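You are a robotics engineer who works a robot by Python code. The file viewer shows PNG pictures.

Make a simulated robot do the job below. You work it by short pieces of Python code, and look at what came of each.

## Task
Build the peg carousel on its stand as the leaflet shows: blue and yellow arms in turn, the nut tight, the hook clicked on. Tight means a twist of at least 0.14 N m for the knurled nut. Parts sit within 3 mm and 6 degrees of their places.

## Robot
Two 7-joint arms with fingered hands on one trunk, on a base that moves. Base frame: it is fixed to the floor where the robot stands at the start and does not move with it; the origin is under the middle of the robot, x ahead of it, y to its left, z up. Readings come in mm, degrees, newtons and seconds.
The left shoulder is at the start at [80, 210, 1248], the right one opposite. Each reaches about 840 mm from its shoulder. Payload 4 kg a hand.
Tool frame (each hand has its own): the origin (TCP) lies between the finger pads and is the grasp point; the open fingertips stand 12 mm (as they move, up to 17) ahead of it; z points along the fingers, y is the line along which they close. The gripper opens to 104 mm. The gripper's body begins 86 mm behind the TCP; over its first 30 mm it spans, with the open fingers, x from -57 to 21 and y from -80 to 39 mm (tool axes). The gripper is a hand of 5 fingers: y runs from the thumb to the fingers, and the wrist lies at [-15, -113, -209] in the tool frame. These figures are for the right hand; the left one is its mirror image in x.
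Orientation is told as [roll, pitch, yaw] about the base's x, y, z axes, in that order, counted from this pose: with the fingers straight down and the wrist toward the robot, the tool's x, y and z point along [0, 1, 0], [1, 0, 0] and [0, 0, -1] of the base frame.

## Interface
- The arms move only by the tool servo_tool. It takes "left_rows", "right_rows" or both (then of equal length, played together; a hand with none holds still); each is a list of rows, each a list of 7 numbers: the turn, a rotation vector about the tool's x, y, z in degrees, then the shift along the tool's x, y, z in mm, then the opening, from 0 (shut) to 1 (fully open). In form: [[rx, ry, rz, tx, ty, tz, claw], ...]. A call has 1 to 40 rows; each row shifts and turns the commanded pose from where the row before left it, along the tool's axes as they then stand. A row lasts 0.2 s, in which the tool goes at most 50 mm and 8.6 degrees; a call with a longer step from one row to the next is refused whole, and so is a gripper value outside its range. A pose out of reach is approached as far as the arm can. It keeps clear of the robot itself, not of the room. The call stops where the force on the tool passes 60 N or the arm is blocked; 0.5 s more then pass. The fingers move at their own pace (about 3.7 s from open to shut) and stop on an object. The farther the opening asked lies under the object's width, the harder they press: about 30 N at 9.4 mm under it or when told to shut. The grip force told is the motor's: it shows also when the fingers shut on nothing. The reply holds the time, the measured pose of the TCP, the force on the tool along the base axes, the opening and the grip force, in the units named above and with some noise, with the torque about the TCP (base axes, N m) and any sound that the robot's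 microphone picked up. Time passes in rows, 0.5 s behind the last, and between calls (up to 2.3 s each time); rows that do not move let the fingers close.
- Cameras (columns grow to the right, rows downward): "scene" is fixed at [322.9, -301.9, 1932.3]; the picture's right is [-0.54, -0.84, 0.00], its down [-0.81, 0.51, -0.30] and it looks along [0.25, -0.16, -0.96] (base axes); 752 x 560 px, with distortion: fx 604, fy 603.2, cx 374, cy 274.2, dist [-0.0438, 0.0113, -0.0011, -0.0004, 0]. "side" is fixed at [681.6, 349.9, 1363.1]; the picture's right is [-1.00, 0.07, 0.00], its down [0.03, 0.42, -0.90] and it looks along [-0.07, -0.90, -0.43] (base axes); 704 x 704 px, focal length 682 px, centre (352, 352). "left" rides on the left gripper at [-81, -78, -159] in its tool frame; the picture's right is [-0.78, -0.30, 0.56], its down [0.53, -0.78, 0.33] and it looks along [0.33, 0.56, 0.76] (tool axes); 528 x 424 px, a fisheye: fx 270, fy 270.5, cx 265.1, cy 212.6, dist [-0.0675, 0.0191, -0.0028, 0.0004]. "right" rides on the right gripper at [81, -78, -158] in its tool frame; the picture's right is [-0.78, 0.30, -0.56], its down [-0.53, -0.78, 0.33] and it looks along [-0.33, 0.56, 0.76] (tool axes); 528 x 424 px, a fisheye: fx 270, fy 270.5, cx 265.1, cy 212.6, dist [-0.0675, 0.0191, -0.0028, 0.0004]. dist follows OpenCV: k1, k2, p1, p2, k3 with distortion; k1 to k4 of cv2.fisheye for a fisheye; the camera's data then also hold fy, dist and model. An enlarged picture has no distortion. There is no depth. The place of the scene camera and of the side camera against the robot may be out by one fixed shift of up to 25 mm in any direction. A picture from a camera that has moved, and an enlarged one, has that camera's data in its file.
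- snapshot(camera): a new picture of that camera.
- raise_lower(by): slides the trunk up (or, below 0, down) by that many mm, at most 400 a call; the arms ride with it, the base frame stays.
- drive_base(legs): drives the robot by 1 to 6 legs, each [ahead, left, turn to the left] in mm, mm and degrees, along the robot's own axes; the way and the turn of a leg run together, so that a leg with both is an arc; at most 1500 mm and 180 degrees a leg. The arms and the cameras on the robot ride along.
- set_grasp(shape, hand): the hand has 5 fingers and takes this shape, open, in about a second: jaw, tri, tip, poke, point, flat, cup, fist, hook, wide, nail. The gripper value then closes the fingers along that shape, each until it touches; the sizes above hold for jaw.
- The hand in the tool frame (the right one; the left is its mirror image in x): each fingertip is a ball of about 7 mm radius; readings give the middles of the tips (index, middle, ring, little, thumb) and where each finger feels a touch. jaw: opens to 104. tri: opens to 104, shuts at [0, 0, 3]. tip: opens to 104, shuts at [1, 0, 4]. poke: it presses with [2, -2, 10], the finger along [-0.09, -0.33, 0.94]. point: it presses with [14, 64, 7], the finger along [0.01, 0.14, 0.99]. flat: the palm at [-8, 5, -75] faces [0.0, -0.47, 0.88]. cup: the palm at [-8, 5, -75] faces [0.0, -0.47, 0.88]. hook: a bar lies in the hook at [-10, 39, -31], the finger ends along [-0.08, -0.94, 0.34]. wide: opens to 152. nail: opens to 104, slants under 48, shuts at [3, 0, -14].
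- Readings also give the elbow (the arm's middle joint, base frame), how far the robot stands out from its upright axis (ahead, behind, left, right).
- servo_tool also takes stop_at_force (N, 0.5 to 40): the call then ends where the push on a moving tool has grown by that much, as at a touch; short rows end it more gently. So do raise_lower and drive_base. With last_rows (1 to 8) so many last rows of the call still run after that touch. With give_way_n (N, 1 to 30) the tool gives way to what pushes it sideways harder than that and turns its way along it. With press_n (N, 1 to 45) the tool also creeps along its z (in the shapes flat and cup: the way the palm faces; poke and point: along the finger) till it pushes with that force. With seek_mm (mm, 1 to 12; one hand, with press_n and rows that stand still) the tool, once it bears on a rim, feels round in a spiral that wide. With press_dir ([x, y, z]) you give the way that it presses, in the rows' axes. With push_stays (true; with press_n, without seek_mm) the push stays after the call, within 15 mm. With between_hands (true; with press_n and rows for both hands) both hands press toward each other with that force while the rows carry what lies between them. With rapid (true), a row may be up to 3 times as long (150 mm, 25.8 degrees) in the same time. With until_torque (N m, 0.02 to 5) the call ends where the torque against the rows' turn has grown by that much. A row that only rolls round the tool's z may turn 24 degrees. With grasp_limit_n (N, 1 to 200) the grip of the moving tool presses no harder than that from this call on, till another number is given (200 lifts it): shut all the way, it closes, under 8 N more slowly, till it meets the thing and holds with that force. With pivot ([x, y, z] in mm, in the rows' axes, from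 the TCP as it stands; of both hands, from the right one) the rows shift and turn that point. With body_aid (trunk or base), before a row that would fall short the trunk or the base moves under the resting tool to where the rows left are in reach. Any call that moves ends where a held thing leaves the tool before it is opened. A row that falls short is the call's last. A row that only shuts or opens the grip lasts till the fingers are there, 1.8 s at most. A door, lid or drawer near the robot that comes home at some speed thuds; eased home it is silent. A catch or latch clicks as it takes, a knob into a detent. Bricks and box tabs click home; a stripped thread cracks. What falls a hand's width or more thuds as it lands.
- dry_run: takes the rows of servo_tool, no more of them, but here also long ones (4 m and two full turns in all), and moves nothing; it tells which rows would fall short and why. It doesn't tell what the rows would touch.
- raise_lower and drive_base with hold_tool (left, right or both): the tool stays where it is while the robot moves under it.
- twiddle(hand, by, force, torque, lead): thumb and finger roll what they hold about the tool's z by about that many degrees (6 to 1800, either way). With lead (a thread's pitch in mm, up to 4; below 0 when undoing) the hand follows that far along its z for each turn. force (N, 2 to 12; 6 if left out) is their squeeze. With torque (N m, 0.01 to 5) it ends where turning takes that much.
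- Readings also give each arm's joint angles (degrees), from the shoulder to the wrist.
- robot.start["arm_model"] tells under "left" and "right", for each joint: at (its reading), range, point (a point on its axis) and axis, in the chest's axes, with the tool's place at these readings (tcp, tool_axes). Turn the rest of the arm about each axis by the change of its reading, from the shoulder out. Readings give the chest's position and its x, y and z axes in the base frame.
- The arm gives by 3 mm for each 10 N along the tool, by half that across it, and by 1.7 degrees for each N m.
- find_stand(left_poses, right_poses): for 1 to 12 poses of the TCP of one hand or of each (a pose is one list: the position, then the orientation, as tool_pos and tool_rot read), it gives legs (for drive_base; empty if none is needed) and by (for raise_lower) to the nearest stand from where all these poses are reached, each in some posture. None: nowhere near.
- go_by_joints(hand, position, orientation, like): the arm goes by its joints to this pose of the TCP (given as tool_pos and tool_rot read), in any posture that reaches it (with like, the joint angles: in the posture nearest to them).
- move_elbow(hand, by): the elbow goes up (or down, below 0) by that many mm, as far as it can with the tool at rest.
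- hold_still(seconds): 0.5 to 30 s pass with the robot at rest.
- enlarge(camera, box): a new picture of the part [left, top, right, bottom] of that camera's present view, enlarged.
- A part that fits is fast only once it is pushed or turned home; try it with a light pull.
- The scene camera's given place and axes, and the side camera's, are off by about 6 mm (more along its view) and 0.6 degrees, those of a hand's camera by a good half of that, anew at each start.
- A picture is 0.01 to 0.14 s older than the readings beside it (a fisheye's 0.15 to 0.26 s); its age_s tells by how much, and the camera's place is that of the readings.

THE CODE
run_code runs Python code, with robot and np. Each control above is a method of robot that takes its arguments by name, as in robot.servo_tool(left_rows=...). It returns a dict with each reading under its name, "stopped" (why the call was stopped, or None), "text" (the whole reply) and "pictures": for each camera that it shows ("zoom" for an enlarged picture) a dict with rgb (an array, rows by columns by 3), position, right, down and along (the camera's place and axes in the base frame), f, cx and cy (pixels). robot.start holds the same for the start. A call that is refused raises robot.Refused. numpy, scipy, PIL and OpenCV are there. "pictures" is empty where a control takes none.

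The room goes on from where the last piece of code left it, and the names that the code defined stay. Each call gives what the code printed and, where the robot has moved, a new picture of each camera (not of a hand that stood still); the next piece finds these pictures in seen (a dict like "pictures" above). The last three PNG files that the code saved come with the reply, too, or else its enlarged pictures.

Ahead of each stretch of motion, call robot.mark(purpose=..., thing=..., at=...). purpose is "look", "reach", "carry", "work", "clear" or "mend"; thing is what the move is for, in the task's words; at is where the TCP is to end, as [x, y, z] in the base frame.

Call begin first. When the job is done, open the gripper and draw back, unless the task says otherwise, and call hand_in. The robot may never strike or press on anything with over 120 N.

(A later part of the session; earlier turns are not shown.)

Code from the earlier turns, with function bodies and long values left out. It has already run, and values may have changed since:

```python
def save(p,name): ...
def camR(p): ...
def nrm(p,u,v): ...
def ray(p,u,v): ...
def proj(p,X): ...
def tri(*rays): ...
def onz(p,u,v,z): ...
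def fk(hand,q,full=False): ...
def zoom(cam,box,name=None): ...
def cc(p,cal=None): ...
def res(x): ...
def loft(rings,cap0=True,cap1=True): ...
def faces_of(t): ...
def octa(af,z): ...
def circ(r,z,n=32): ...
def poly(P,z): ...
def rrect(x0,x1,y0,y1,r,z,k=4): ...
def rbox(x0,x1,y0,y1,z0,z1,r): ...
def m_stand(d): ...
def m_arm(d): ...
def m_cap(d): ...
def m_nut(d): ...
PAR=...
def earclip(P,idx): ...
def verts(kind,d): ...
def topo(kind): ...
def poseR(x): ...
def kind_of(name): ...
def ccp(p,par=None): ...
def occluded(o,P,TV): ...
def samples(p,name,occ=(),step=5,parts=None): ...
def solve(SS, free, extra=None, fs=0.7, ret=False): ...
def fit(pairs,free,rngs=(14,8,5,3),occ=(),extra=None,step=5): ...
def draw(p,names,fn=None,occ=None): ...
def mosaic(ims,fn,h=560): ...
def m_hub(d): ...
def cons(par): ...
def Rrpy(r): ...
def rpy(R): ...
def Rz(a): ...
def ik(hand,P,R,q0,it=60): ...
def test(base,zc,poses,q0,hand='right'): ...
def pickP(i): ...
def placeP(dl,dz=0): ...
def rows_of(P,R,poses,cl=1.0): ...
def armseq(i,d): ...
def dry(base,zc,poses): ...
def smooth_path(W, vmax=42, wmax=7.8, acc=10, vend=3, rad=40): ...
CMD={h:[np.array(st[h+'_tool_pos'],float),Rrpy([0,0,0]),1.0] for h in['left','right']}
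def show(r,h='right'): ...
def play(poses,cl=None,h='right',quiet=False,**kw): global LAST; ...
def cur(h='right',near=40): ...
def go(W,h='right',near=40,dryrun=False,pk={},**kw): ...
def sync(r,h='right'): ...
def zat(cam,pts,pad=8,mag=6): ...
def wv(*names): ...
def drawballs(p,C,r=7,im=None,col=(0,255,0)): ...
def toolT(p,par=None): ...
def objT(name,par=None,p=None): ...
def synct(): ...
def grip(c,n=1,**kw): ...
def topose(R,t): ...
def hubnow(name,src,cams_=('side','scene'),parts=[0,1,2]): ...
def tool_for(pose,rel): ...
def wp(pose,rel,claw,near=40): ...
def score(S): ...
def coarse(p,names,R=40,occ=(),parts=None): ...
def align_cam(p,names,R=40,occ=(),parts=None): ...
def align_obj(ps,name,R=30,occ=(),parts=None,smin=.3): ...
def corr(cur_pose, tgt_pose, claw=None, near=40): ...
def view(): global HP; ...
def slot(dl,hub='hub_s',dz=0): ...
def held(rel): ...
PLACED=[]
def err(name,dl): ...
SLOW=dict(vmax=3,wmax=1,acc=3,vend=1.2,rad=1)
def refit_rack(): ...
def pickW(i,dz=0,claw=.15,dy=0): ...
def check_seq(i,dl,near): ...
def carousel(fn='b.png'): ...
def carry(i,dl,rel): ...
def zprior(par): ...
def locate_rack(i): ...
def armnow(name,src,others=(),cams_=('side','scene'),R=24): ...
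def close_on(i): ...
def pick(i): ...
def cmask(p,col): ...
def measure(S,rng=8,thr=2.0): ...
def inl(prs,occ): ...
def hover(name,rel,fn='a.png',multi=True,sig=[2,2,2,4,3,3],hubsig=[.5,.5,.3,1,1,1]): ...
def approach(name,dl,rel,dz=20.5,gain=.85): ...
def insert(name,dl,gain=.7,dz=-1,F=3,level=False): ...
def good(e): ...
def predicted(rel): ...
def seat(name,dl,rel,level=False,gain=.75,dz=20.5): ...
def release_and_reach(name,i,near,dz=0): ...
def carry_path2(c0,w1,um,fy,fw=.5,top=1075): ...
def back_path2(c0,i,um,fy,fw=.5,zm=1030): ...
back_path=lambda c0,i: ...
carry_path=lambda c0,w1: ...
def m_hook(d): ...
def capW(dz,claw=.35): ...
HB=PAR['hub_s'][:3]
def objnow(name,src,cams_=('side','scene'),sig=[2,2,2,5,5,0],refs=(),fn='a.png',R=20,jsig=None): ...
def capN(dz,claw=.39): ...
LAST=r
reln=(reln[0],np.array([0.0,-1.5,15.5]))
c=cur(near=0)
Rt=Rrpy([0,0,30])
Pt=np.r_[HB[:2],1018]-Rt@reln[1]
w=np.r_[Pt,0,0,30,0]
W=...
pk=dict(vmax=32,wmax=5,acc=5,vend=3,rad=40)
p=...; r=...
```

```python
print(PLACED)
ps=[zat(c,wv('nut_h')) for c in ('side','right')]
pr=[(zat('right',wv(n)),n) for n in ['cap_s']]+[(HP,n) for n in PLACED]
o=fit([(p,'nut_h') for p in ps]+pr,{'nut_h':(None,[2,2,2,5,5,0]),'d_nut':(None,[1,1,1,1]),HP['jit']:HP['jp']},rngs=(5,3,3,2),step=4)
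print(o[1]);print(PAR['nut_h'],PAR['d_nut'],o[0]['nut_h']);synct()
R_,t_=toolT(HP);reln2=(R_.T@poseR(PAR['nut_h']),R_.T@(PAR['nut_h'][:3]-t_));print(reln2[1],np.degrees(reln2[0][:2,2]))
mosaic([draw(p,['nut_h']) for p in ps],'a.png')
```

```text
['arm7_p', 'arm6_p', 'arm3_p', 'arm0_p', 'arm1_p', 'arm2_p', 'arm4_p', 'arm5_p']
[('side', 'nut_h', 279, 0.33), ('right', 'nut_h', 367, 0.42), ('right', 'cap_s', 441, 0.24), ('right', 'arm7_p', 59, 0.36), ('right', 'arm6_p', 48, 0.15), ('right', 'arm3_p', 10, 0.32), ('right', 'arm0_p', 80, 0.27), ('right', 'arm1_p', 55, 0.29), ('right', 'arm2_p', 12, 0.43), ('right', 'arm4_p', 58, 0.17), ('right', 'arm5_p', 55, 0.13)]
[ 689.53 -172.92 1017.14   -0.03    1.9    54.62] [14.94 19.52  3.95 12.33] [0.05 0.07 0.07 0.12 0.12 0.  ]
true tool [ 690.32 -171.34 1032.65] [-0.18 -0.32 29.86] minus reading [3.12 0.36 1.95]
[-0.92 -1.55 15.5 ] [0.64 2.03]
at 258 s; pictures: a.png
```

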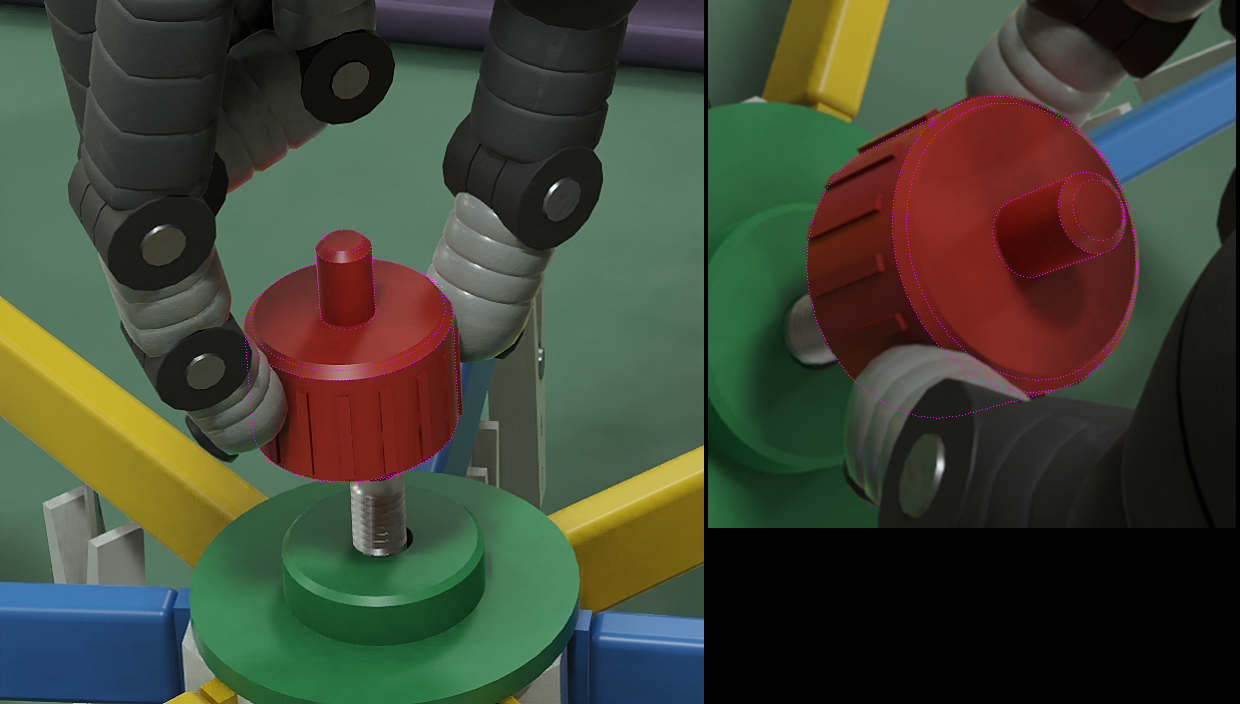

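```python
BX=np.array([686.85,-174.0])
def nutnow(p,name='nut_h',sig=[2,2,2,5,5,0],fn='a.png'):
    PAR[name]=np.array(p,float);view();ps=[zat(c,wv(name)) for c in ('side','right')]
    align_obj(ps[:1],name,20,smin=.3);align_cam(ps[-1],[name],30)
    pr=[(zat('right',wv('cap_s')),'cap_s')]+[(HP,n) for n in PLACED]
    o=fit([(q,name) for q in ps]+pr,{name:(None,sig),HP['jit']:HP['jp']},rngs=(12,8,5,3,3,2),step=4)
    R_,t_=toolT(HP);rel=(R_.T@poseR(PAR[name]),R_.T@(PAR[name][:3]-t_))
    print(o[1][:3],'\n pose',PAR[name],'off axis',PAR[name][:2]-BX,'\n in hand',rel[1],np.degrees(rel[0][:2,2]));synct()
    mosaic([draw(q,[name]) for q in ps],fn);return rel
tg=np.r_[BX,1011.0,0,0.8,PAR['nut_h'][5]]
w=corr(PAR['nut_h'],tg,0.0);print(w)
r=go([w],pk=SLOW)
reln3=nutnow(tg)
```

```text
[ 687.47 -172.67 1026.54    0.31   -1.3    29.85    0.  ]
t 259.4 stop: None pos [684.5, -172.9, 1025.3] rot [0.3, -0.9, 29.9] F [-0.8, 0.2, -0.3] T [0.04, 0.0, 0.02] w 23.6 ff 7.2
   cmd [ 687.47 -172.67 1026.54] [ 0.31 -1.3  29.85] q [-40.6, 44.4, -11.6, 54.9, -7.7, -63.9, 26.6] elbow [418.4, -488.7, 1168.7]
    right_touch : [[1.4, 11.4, 4.1], None, None, None, [-0.7, -14.4, 2.0]]
    right joints allow a turn about the tool's z of : [60.0, -80.0]
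[('side', 'nut_h', 273, 0.42), ('right', 'nut_h', 367, 0.45), ('right', 'cap_s', 407, 0.31)] 
 pose [ 687.18 -175.75 1010.63    0.02    1.27   54.62] off axis [ 0.33 -1.75] 
 in hand [-0.99 -1.44 15.89] [0.58 2.2 ]
true tool [ 687.7  -174.34 1026.54] [ 0.07 -1.04 29.89] minus reading [ 3.2  -1.44  1.24]
at 259 s; pictures: scene, right, side, a.png
```

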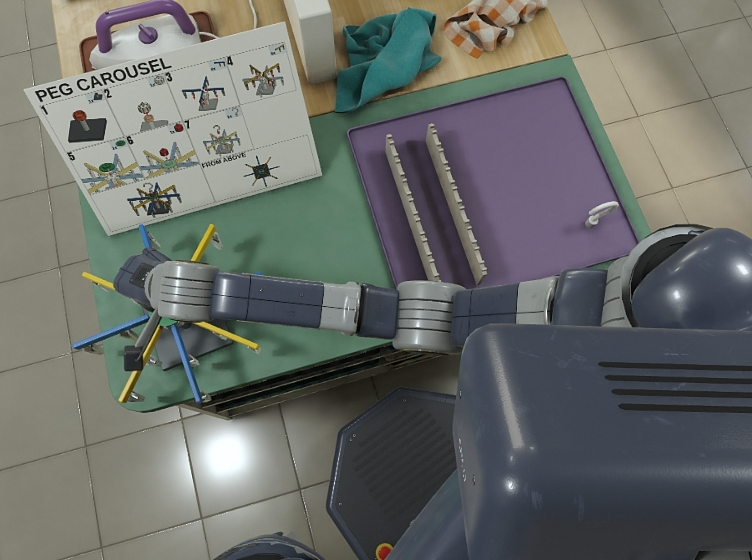

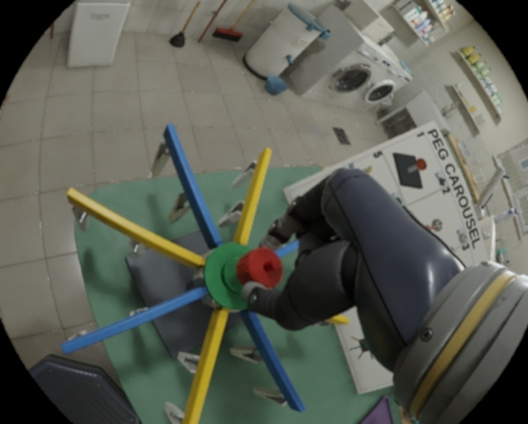

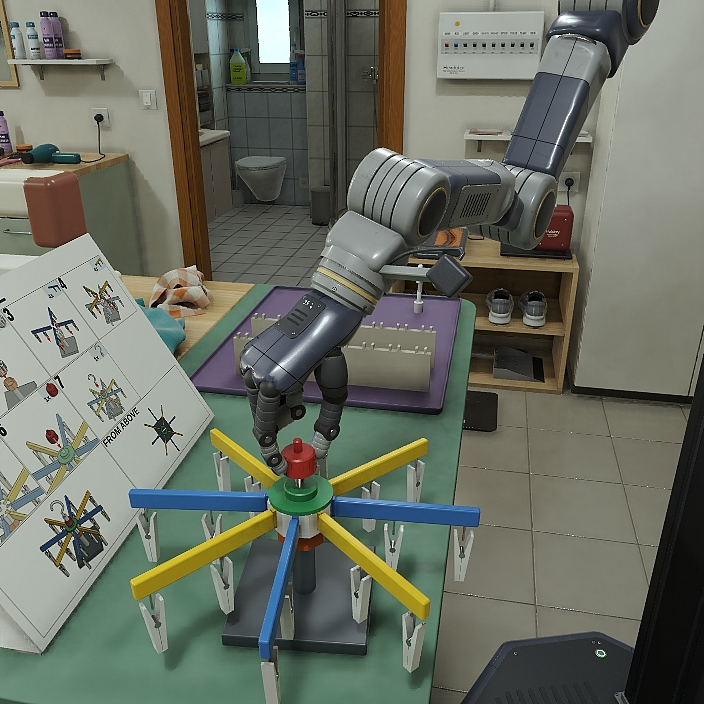

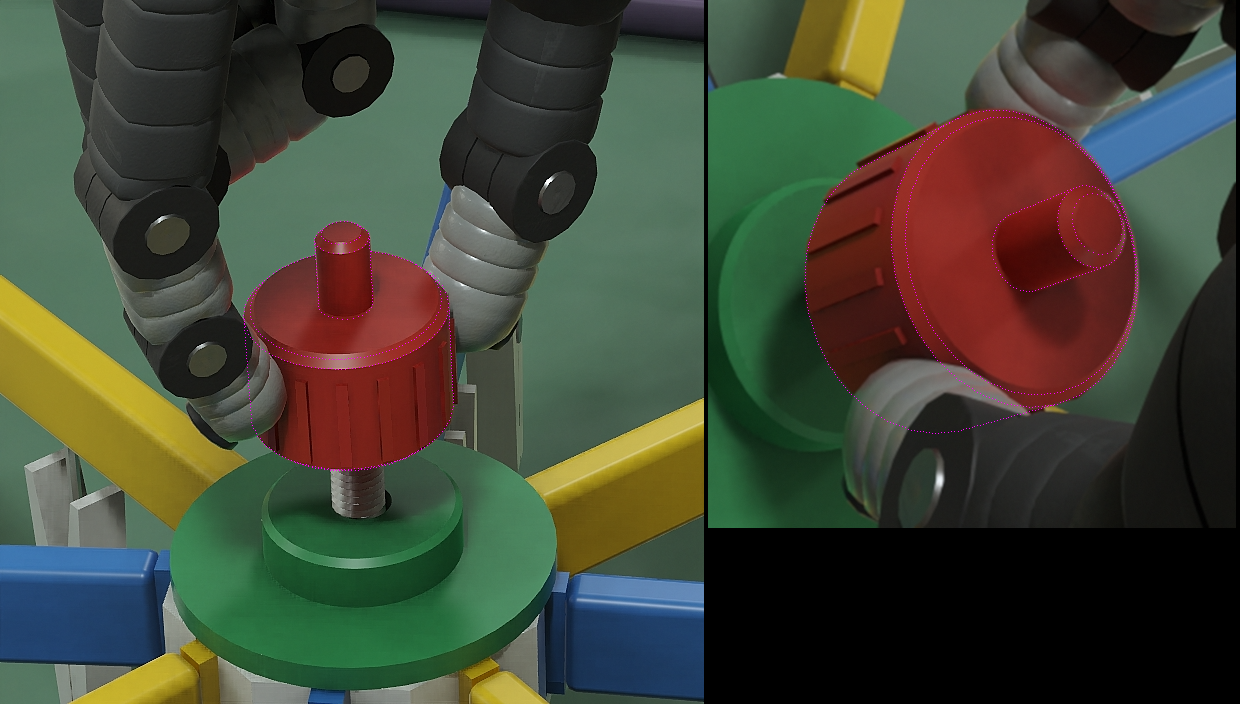

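```python
P,R,_=CMD['right'];d=np.array([-0.2,1.25,0])
poses=[(P+d*0.7+[0,0,-0.5],R),(P+d+[0,0,-1.2],R)]+[(P+d+[0,0,-z],R) for z in np.arange(2.2,11,1.0)]
r=play(poses,0.0,stop_at_force=2.5)
p=PAR['nut_h'].copy();p[:2]=BX;p[2]=LAST['right_tool_pos'][2]+1.4-15.7
reln4=nutnow(p)
```

```text
t 261.9 stop: None pos [684.2, -171.0, 1015.4] rot [0.3, -0.9, 29.9] F [0.2, 1.4, -1.6] T [0.03, 0.0, -0.02] w 23.6 ff 7.1
   cmd [ 687.5  -173.09 1016.34] [ 0.07 -1.04 29.89] q [-40.8, 44.1, -11.7, 53.6, -8.0, -62.3, 27.2] elbow [415.8, -489.3, 1167.1]
    right_touch : [[1.0, 12.5, 4.4], None, None, None, [-0.1, -15.6, 1.5]]
    right joints allow a turn about the tool's z of : [60.0, -80.0]
[('side', 'nut_h', 273, 0.4), ('right', 'nut_h', 369, 0.43), ('right', 'cap_s', 344, 0.29)] 
 pose [ 686.28 -174.21 1001.2     0.04    0.95   54.62] off axis [-0.57 -0.21] 
 in hand [-0.5  -1.53 15.75] [0.48 1.83]
true tool [ 687.15 -173.17 1016.98] [ 0.12 -0.95 29.88] minus reading [ 2.95 -2.17  1.58]
at 262 s; pictures: scene, right, side, a.png
```

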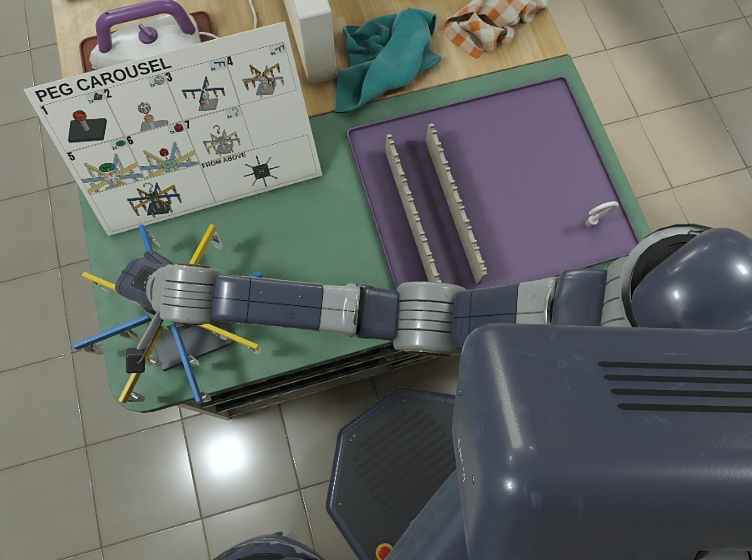

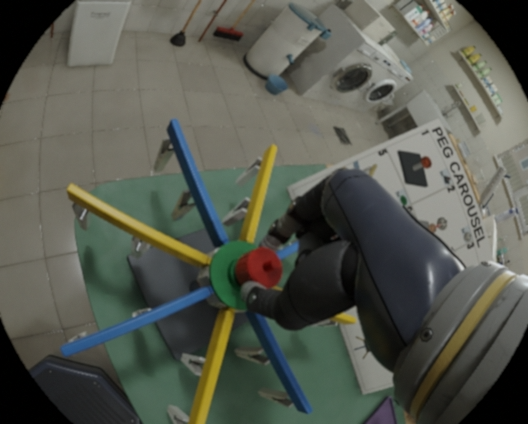

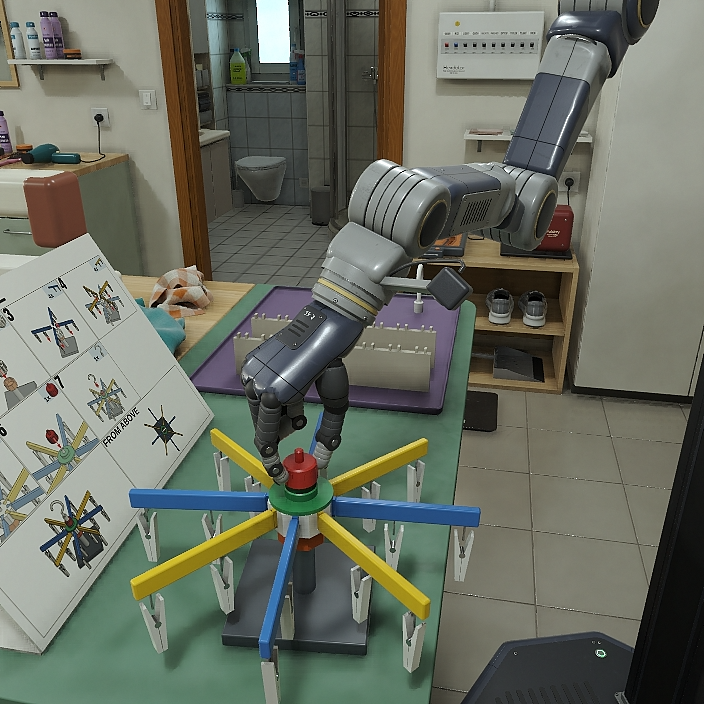

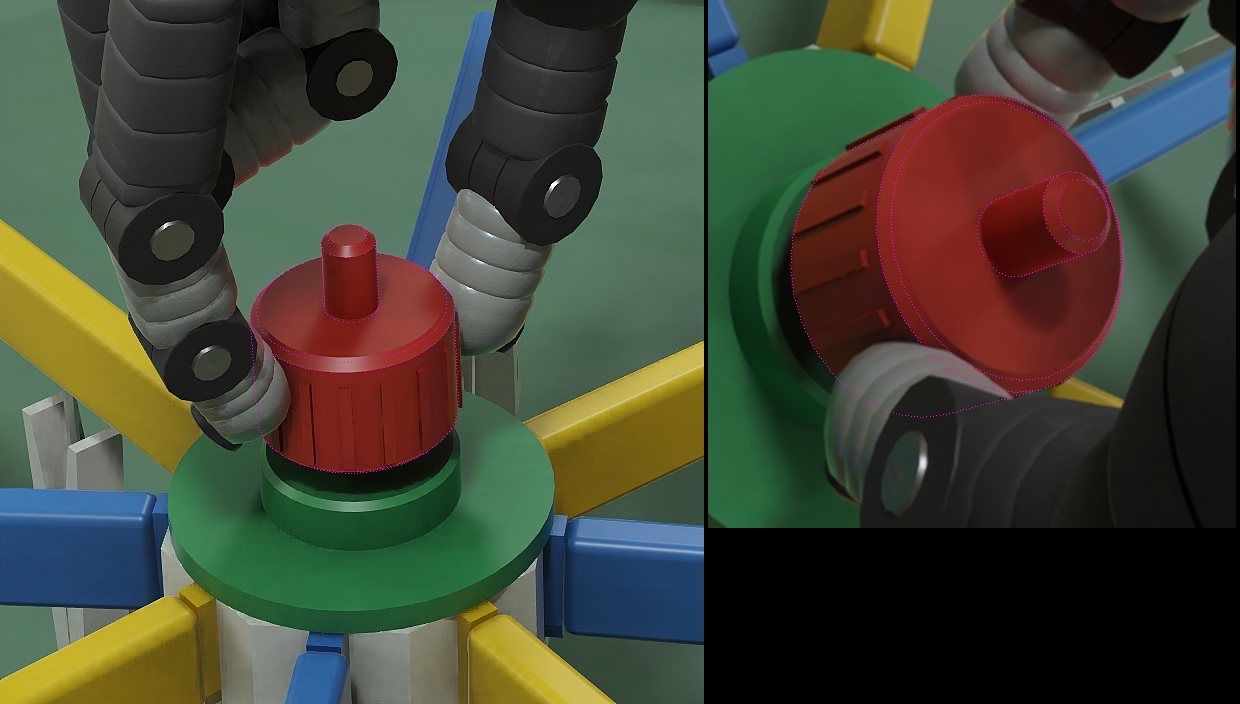

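```python
P,R,_=CMD['right']
poses=[(P+[0.2,0,-z],R) for z in np.arange(0.7,6,0.7)]
r=play(poses,0.0,stop_at_force=2.5)
p=PAR['nut_h'].copy();p[:2]=BX;p[2]=LAST['right_tool_pos'][2]+1.5-15.7
reln5=nutnow(p)
```

```text
t 263.3 stop: stopped in row 4 (right hand): the force on the tool changed by as much as was asked; the commanded pose now lies on the row's line, as far along as the tool got pos [685.3, -171.3, 1015.3] rot [0.3, -0.9, 29.8] F [0.0, 0.1, 0.4] T [0.02, 0.02, -0.05] w 24.4 ff 6.9
   cmd [ 685.3 -171.3 1015.3] [ 0.3 -0.9 29.8] q [-40.7, 44.2, -11.7, 53.3, -8.0, -62.2, 27.2] elbow [418.0, -488.7, 1169.7]
    right_touch : [[1.7, 13.3, 3.9], None, None, None, [-1.0, -15.0, 2.6]]
    right joints allow a turn about the tool's z of : [60.0, -80.0]
    stopped in row 4 (right hand) : the force on the tool changed by as much as was asked; the commanded pose now lies on the row's line, as far along as the tool got
[('side', 'nut_h', 262, 0.39), ('right', 'nut_h', 366, 0.55), ('right', 'cap_s', 351, 0.3)] 
 pose [ 686.52 -174.05 1000.55    0.09    0.35   54.62] off axis [-0.33 -0.05] 
 in hand [-0.41 -1.74 15.78] [0.17 1.3 ]
true tool [ 687.61 -172.98 1016.35] [ 0.1  -0.94 29.83] minus reading [ 2.31 -1.68  1.05]
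at 263 s; pictures: scene, side, a.png
```

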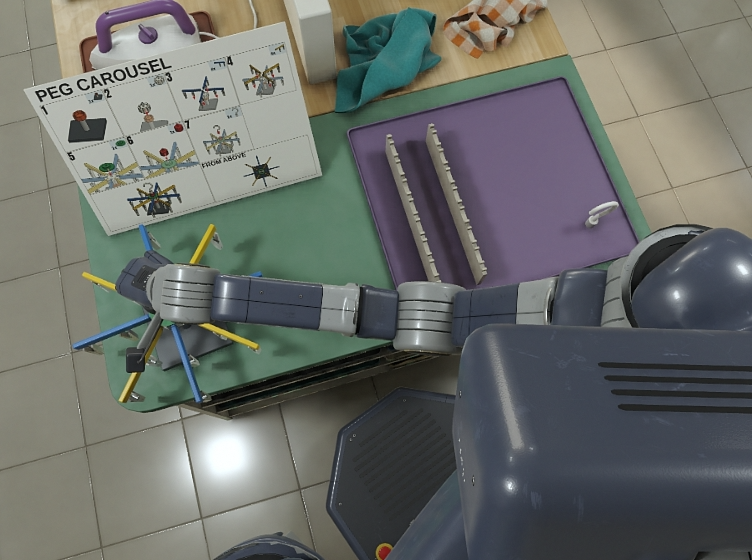

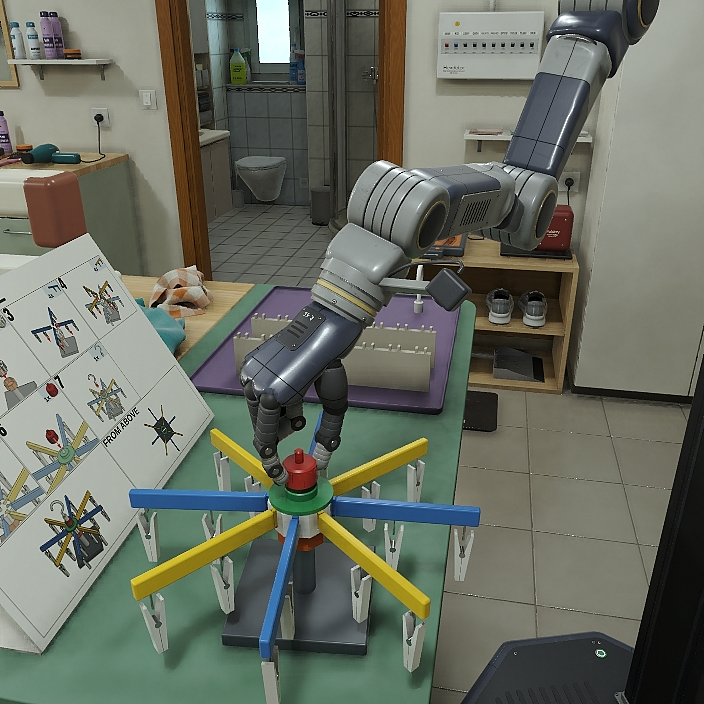

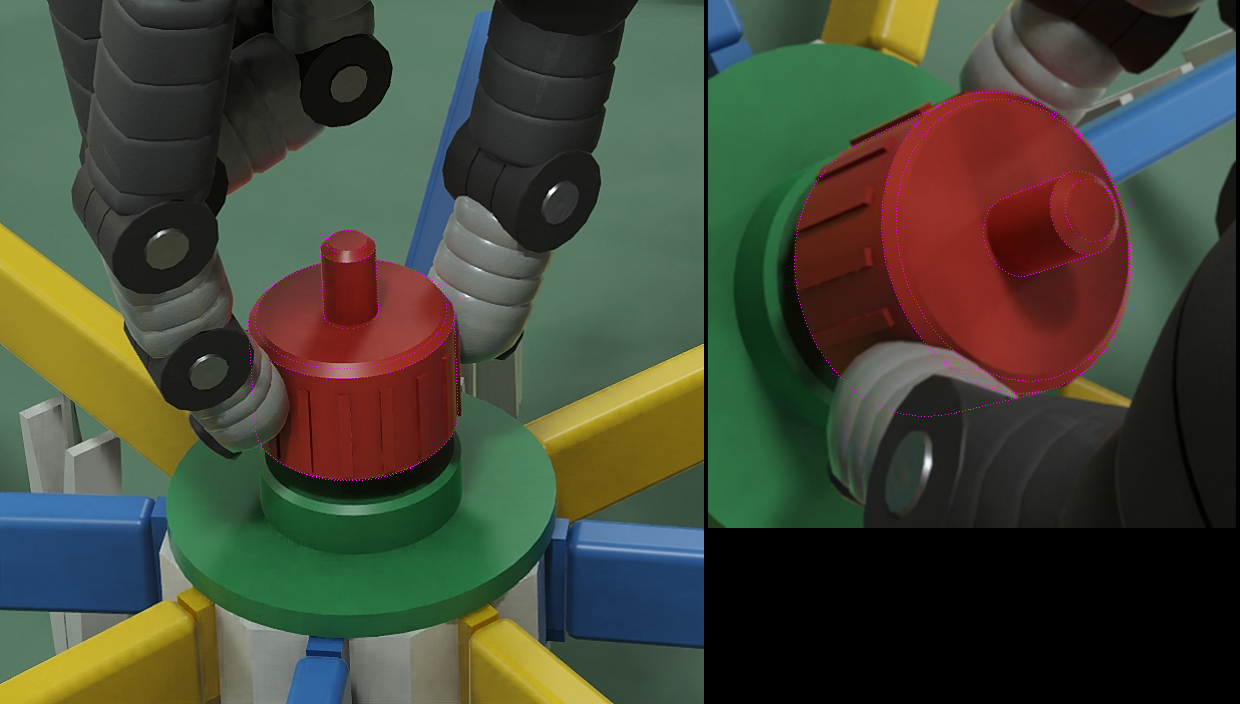

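```python
robot.mark(purpose='work',thing='knurled nut',at=[688,-173,1012])
z0=PAR['nut_h'][2]
r=robot.twiddle(hand='right',by=360,force=6,torque=0.18,lead=1.5);LAST=r;print(r['text'])
p=PAR['nut_h'].copy();p[:2]=BX;p[2]=z0-1.2
reln6=nutnow(p);print('sank',z0-PAR['nut_h'][2])
```

```text
time: 281.9
left_tool_pos: [433.8, 195.7, 1169.7]
left_tool_rot: [0.1, 0.3, 38.7]
left_contact_force: [-0.5, 1.0, 0.3]
left_torque: [0.0, 0.0, 0.0]
left_grip_width: 103.5
left_finger_force: 0.0
left_shape: jaw
left_fingertips: [[-6.0, 57.0, 2.1], [10.9, 59.4, 3.5], [27.7, 59.6, 0.3], [42.8, 57.0, -18.5], [-0.3, -58.3, 2.1]]
left_joint angles: [98.7, 41.7, -35.3, 102.2, 39.6, -97.3, -9.2]
left_elbow: [197.3, -20.8, 1162.7]
right_tool_pos: [685.5, -170.7, 1013.6]
right_tool_rot: [0.3, -0.9, 29.8]
right_contact_force: [0.0, 0.7, -0.2]
right_torque: [-0.01, 0.0, -0.03]
right_grip_width: 31.0
right_finger_force: 0.0
right_shape: tip
right_fingertips: [[7.2, 20.6, 3.6], [-9.0, -3.3, -50.6], [-24.9, -6.4, -59.0], [-36.6, -6.7, -65.3], [-7.8, -24.7, 3.8]]
right_joint angles: [-40.7, 44.2, -11.7, 53.1, -8.0, -62.0, 27.2]
right_elbow: [418.0, -488.7, 1169.7]
trunk travel left (down, up): [-772.0, 68.0]
robot x, y, heading: [182.1, -416.4, 3.6]
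stands out: [568.0, 270.0, 672.0, 298.0]
chest position: [185.0, -413.3, 1396.9]
chest axes: [[0.9979, 0.0645, -0.0018], [-0.0645, 0.9979, -0.002], [0.0017, 0.0021, 1.0]]
fingers rolled: 358.0
strokes: 9
[('side', 'nut_h', 269, 0.43), ('right', 'nut_h', 369, 0.6), ('right', 'cap_s', 349, 0.3)] 
 pose [ 686.72 -173.95  998.7     0.22    0.02   54.62] off axis [-0.13  0.05] 
 in hand [-0.45 -1.44 16.34] [0.09 0.8 ]
true tool [ 687.62 -173.01 1015.06] [ 0.28 -0.69 29.75] minus reading [ 2.12 -2.31  1.46]
sank 1.8493754398483588
at 282 s; pictures: scene, right, side, a.png
```

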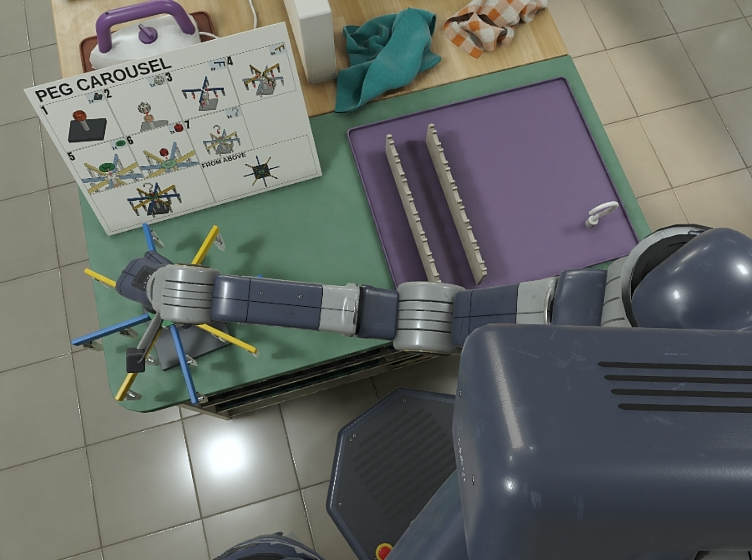

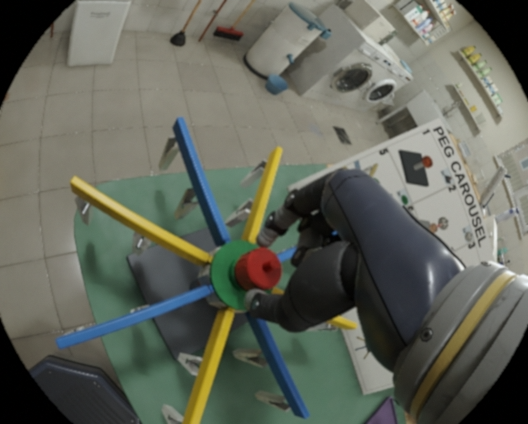

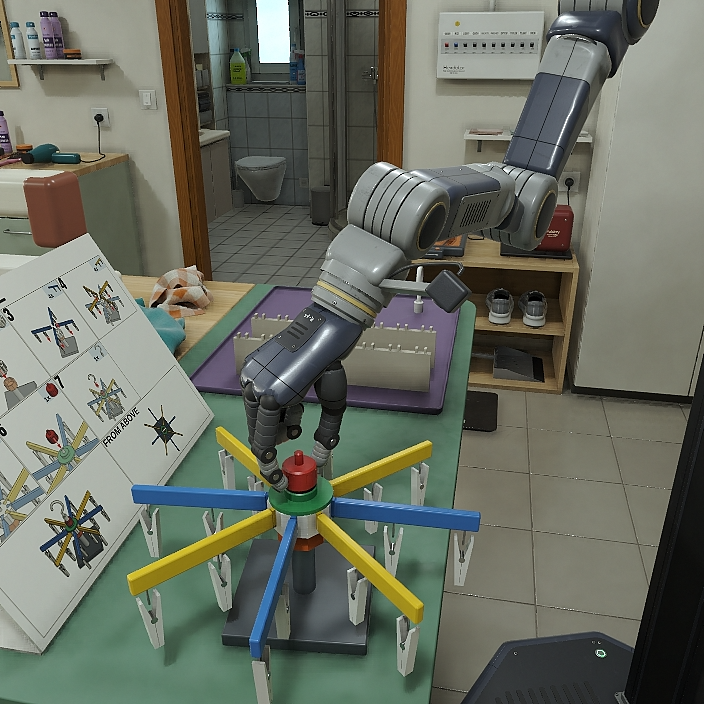

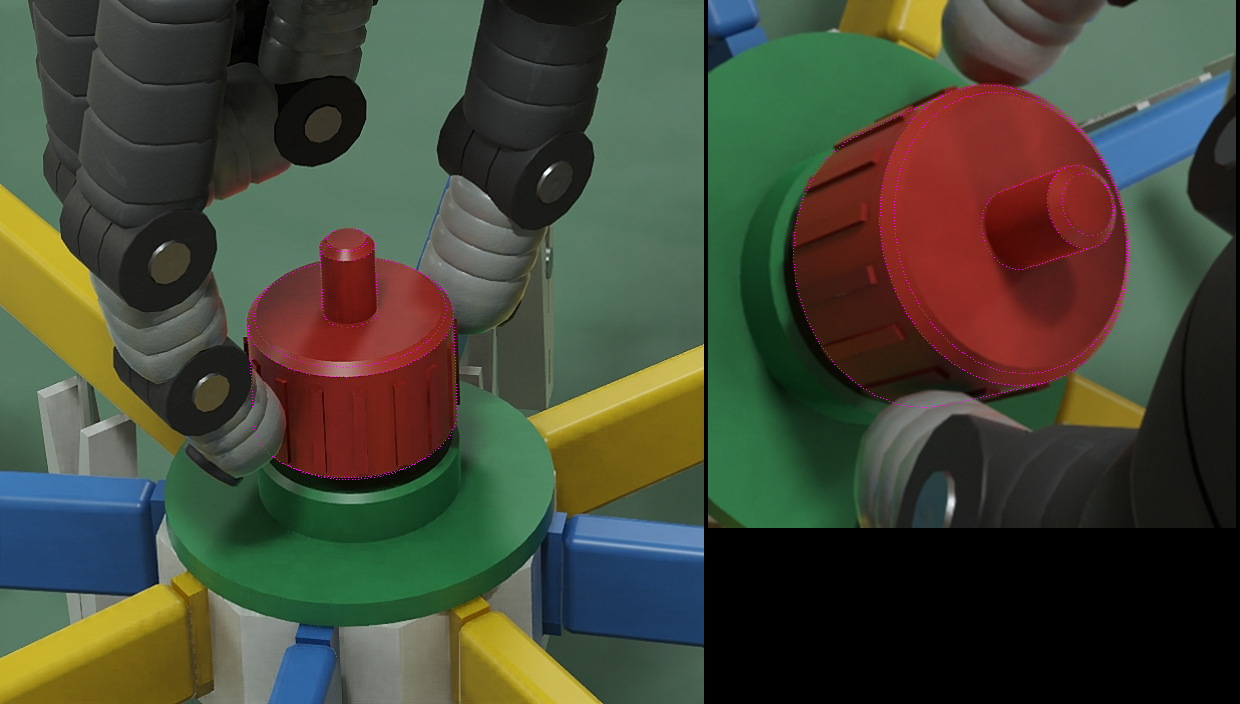

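```python
z0=PAR['nut_h'][2]
r=robot.twiddle(hand='right',by=900,force=8,torque=0.18,lead=2.0);LAST=r;print('\n'.join(l for l in r['text'].split('\n') if not l.startswith('left')));print(r['stopped'])
PLACED_=list(PLACED);PLACED.clear()
p=PAR['nut_h'].copy();p[:2]=BX;p[2]=996.2
try: reln7=nutnow(p)
finally: PLACED.extend(PLACED_)
print('sank',z0-PAR['nut_h'][2])
```

```text
time: 353.5
right_tool_pos: [684.4, -171.3, 1009.4]
right_tool_rot: [0.6, -1.2, 36.8]
right_contact_force: [0.5, -0.7, -0.1]
right_mean force: [0.14, 0.38, 0.17]
right_torque: [-0.03, 0.01, -0.01]
right_grip_width: 35.7
right_finger_force: 0.0
right_shape: tip
right_fingertips: [[-0.5, 24.5, 4.7], [-9.2, -4.6, -48.6], [-24.3, -6.9, -56.4], [-36.5, -8.3, -62.9], [-1.3, -26.4, 2.3]]
right_joint angles: [-39.8, 43.0, -10.0, 53.8, -3.4, -59.2, 17.3]
right_elbow: [418.3, -489.7, 1163.6]
trunk travel left (down, up): [-772.0, 68.0]
robot x, y, heading: [182.1, -416.4, 3.6]
stands out: [569.0, 270.0, 672.0, 298.0]
chest position: [184.9, -413.4, 1396.9]
chest axes: [[0.9979, 0.0645, -0.0018], [-0.0645, 0.9979, -0.002], [0.0016, 0.0021, 1.0]]
fingers rolled: 836.0
strokes: 22
stopped: the twist at the wrist rose to the torque asked for
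the twist at the wrist rose to the torque asked for
[('side', 'nut_h', 251, 0.31), ('right', 'nut_h', 337, 0.54), ('right', 'cap_s', 264, 0.27)] 
 pose [ 686.88 -174.18  995.22    0.     -0.02   54.62] off axis [ 0.03 -0.18] 
 in hand [-1.28 -0.72 15.24] [0.53 1.17]
true tool [ 686.51 -173.03 1010.49] [ 0.54 -1.19 36.7 ] minus reading [ 2.11 -1.73  1.09]
sank 3.4763906858268
at 354 s; pictures: scene, right, side, a.png
```

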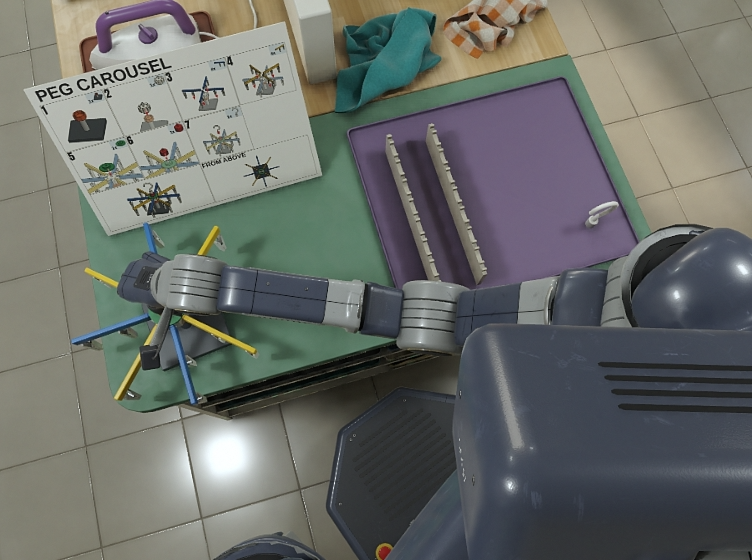

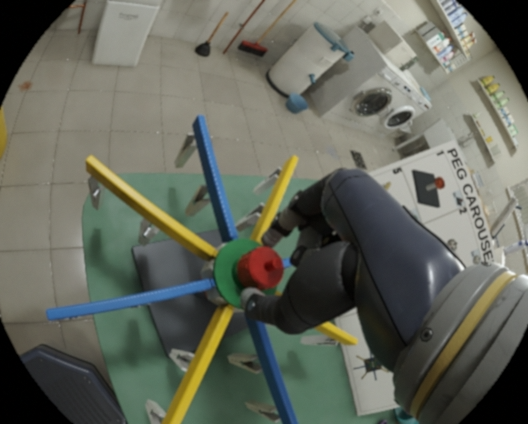

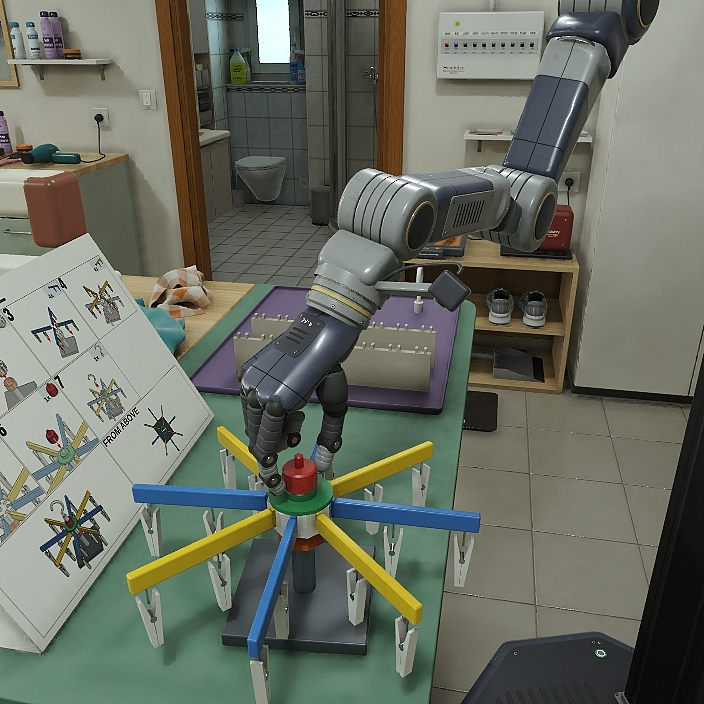

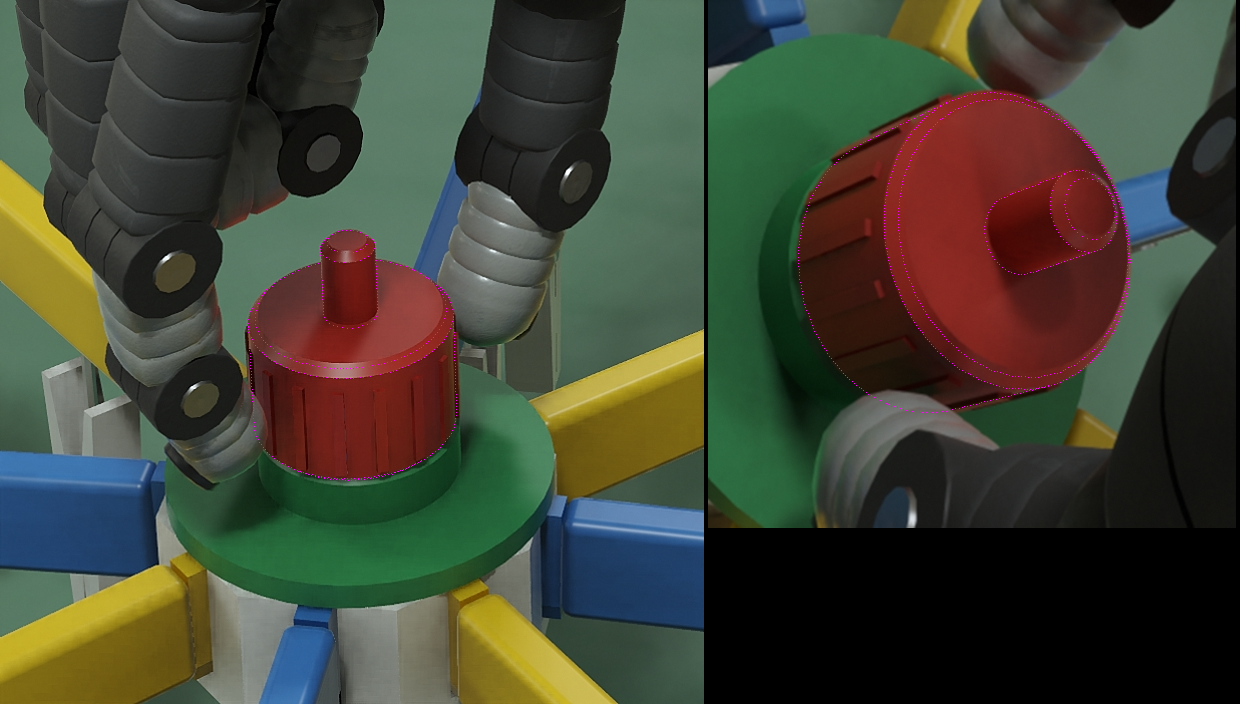

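```python
r=robot.snapshot(camera='side');print(list(r.keys()));print(r['text'][:600])
```

```text
['stopped', 'text', 'taken', 'pictures']
taken
at 354 s; pictures: none, as the robot has not moved
```

```python
a0=zat('side',wv('nut_h'))
r=grip(0.0,1,grasp_limit_n=14)
rows=[[0,0,1.5,0,0,0,0.0]]*20
r=robot.servo_tool(right_rows=rows,until_torque=0.22,pivot=[-1.1,-0.8,4]);LAST=r;print('\n'.join(l for l in r['text'].split('\n') if not l.startswith('left')))
a1=zat('side',wv('nut_h'))
mosaic([draw(a0,[]),draw(a1,[])],'a.png')
```

```text
t 354.8 stop: None pos [684.0, -170.8, 1009.0] rot [0.6, -1.2, 36.8] F [-0.7, 1.6, 0.2] T [-0.01, -0.02, 0.04] w 24.3 ff 6.4
   cmd [ 686.51 -173.03 1010.49] [ 0.54 -1.19 36.7 ] q [-39.8, 43.0, -10.1, 53.7, -3.3, -59.1, 17.3] elbow [418.3, -489.7, 1163.6]
    right_mean force : [-0.51, 0.3, -0.03]
    right_touch : [[-2.3, 13.9, 4.3], None, None, None, [-2.4, -16.2, 3.5]]
    right joints allow a turn about the tool's z of : [60.0, -70.0]
time: 359.5
right_tool_pos: [685.1, -172.2, 1008.8]
right_tool_rot: [1.0, -1.0, 15.1]
right_contact_force: [0.6, -0.7, -0.7]
right_torque: [0.01, -0.05, 0.22]
right_grip_width: 21.2
right_finger_force: 14.2
right_shape: tip
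right_fingertips: [[1.3, 16.4, 4.0], [-8.6, -2.7, -59.4], [-25.0, -3.3, -65.9], [-37.0, -4.6, -71.2], [-1.2, -19.9, 2.8]]
right_touch: [[1.8, 12.7, 4.2], -, -, -, [-0.9, -15.1, 2.6]]
right_joint angles: [-45.2, 45.7, -9.3, 49.3, -18.9, -65.6, 46.0]
right_elbow: [410.0, -469.6, 1174.1]
right joints allow a turn about the tool's z of: [40.0, -90.0]
trunk travel left (down, up): [-772.0, 68.0]
robot x, y, heading: [182.1, -416.4, 3.6]
stands out: [562.0, 270.0, 672.0, 298.0]
chest position: [185.0, -413.3, 1396.9]
chest axes: [[0.9979, 0.0645, -0.0018], [-0.0645, 0.9979, -0.002], [0.0017, 0.0022, 1.0]]
stopped in row 16 (right hand): the torque grew by the amount asked; the commanded pose is now the measured one
at 359 s; pictures: scene, right, side, a.png
```

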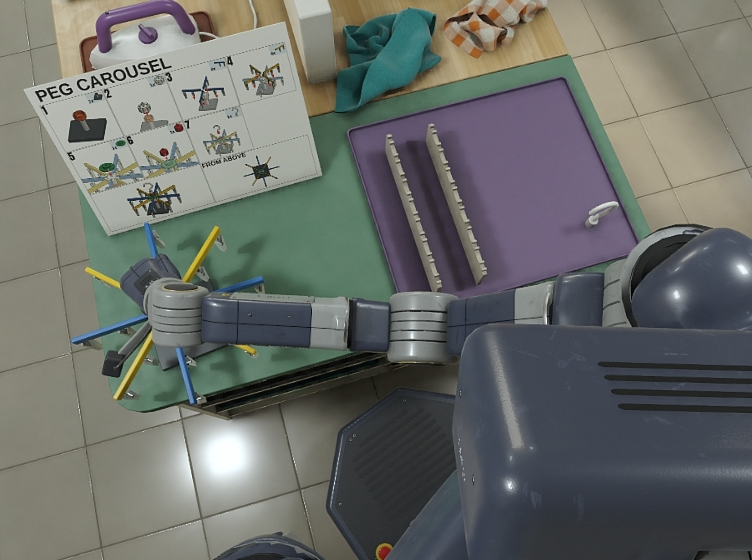

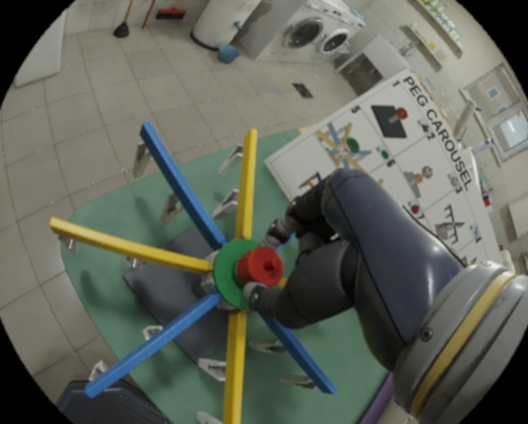

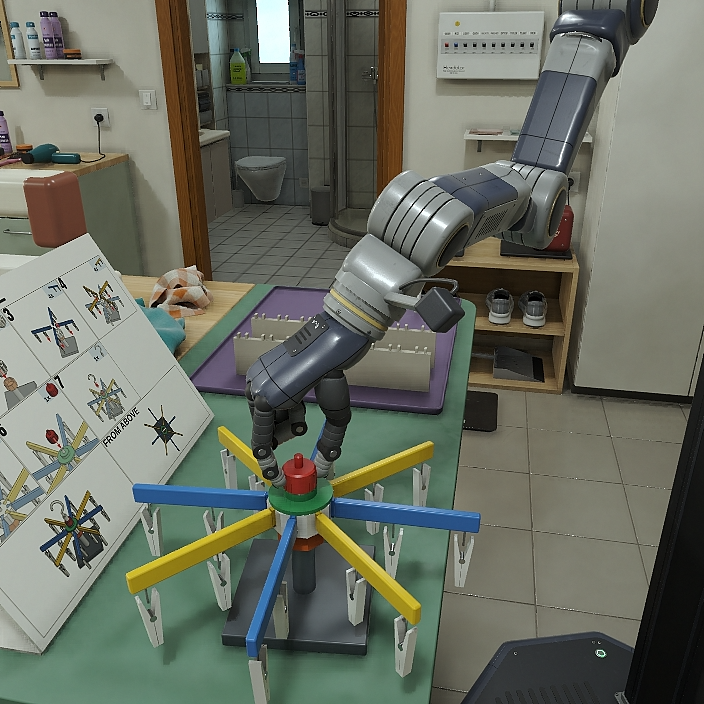

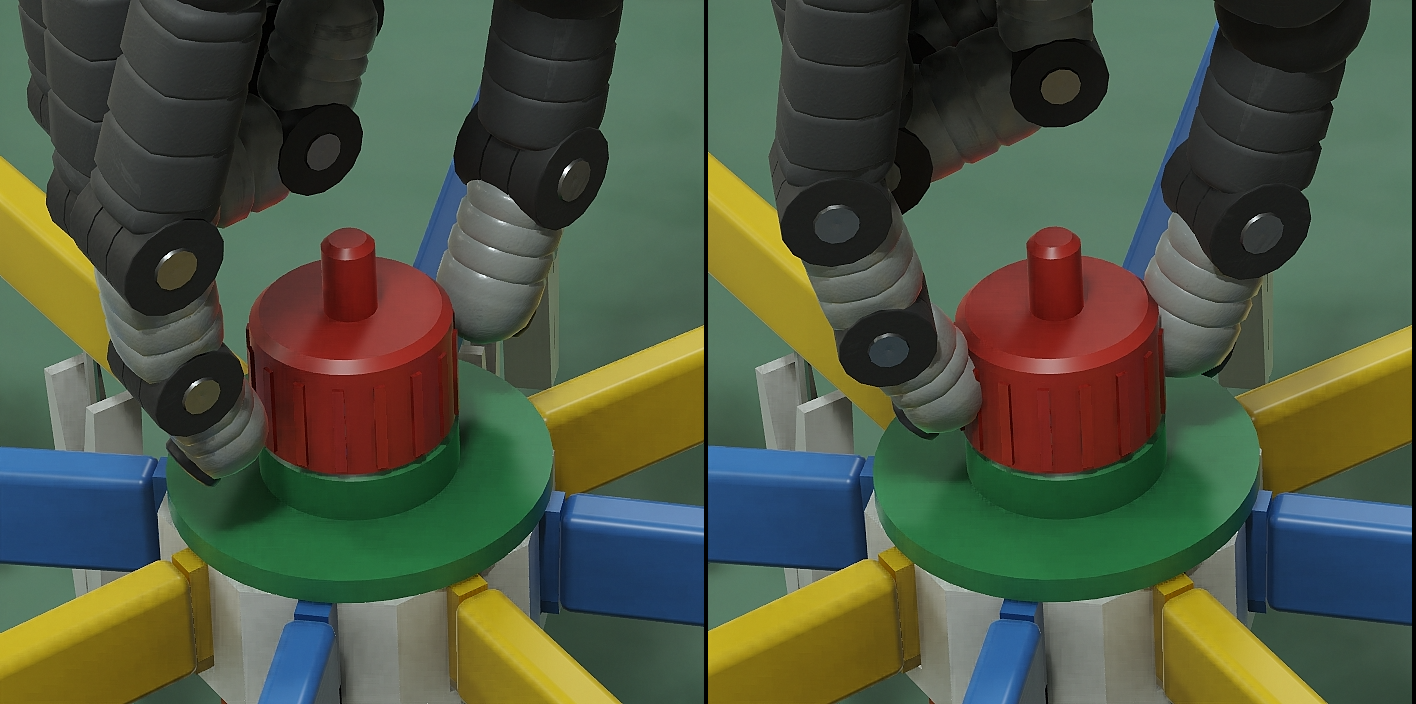

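```python
CMD['right']=[np.array(LAST['right_tool_pos'])+[2.1,-1.7,1.1],Rrpy(LAST['right_tool_rot']),0.45]
K=PAR['hook'];c=cur(near=0);yk=K[5]-90
W=[np.r_[c[:2],1062,0,0,c[5],0.5],np.r_[640,-560,1075,0,0,0,0.8],np.r_[K[0]+25,K[1]+50,1045,0,0,yk,1],np.r_[K[0],K[1]-3,985,0,0,yk,1]]
pk=dict(vmax=45,wmax=7,acc=8,vend=4,rad=40)
print(go(W,near=0,dryrun=True,pk=pk))
pts=W+[np.r_[K[0],K[1]-3,944,0,0,yk,1],np.r_[K[0],K[1]-3,1040,0,0,yk,1],np.r_[640,-600,1140,0,0,-14,1],np.r_[687,-177,1135,0,0,-12,1],np.r_[687,-177,1090,0,0,-12,1]]
rr=robot.dry_run(right_rows=rows_of(CMD['right'][0],CMD['right'][1],[(x[:3],Rrpy(x[3:6])) for x in pts],1.0));print(rr['text'])
print(robot.start['arm_model']['right'])
```

```text
25 rows: every row is in reach
True
every row is in reach
right fingertips at the last pose, as now bent (base frame): [[702.0, -178.0, 1085.0], [681.0, -184.0, 1148.0], [675.0, -199.0, 1155.0], [672.0, -210.0, 1160.0], [665.0, -172.0, 1086.0]]
{'at': [99.08, 67.3, -24.05, 68.63, 66.43, -110.54, -49.91], 'range': [[-107.0, 107.0], [-66.0, 124.0], [-147.0, 147.0], [2.0, 147.0], [-164.0, 164.0], [-115.0, 115.0], [-172.0, 172.0]], 'point': [[77.6, -207.6, 70.6], [77.7, -207.7, 0.6], [64.6, -289.8, -34.0], [27.3, -473.0, -131.6], [58.3, -527.6, -56.3], [113.1, -673.4, 75.4], [155.4, -673.6, 19.7]], 'axis': [[0.0019, -0.0018, -1.0], [-0.9875, 0.1578, -0.0021], [-0.1449, -0.9117, -0.3845], [-0.9273, -0.0105, 0.3742], [0.2687, -0.7147, 0.6458], [-0.6098, -0.6452, -0.4603], [0.6039, -0.0021, -0.797]], 'slides': [False, False, False, False, False, False, False], 'tcp': [227.2, -659.0, -133.5], 'tool_axes': [[0.0001, 1.0, -0.0026], [1.0, -0.0001, 0.0027], [0.0027, -0.0026, -1.0]]}
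at 359 s; pictures: scene, side
```

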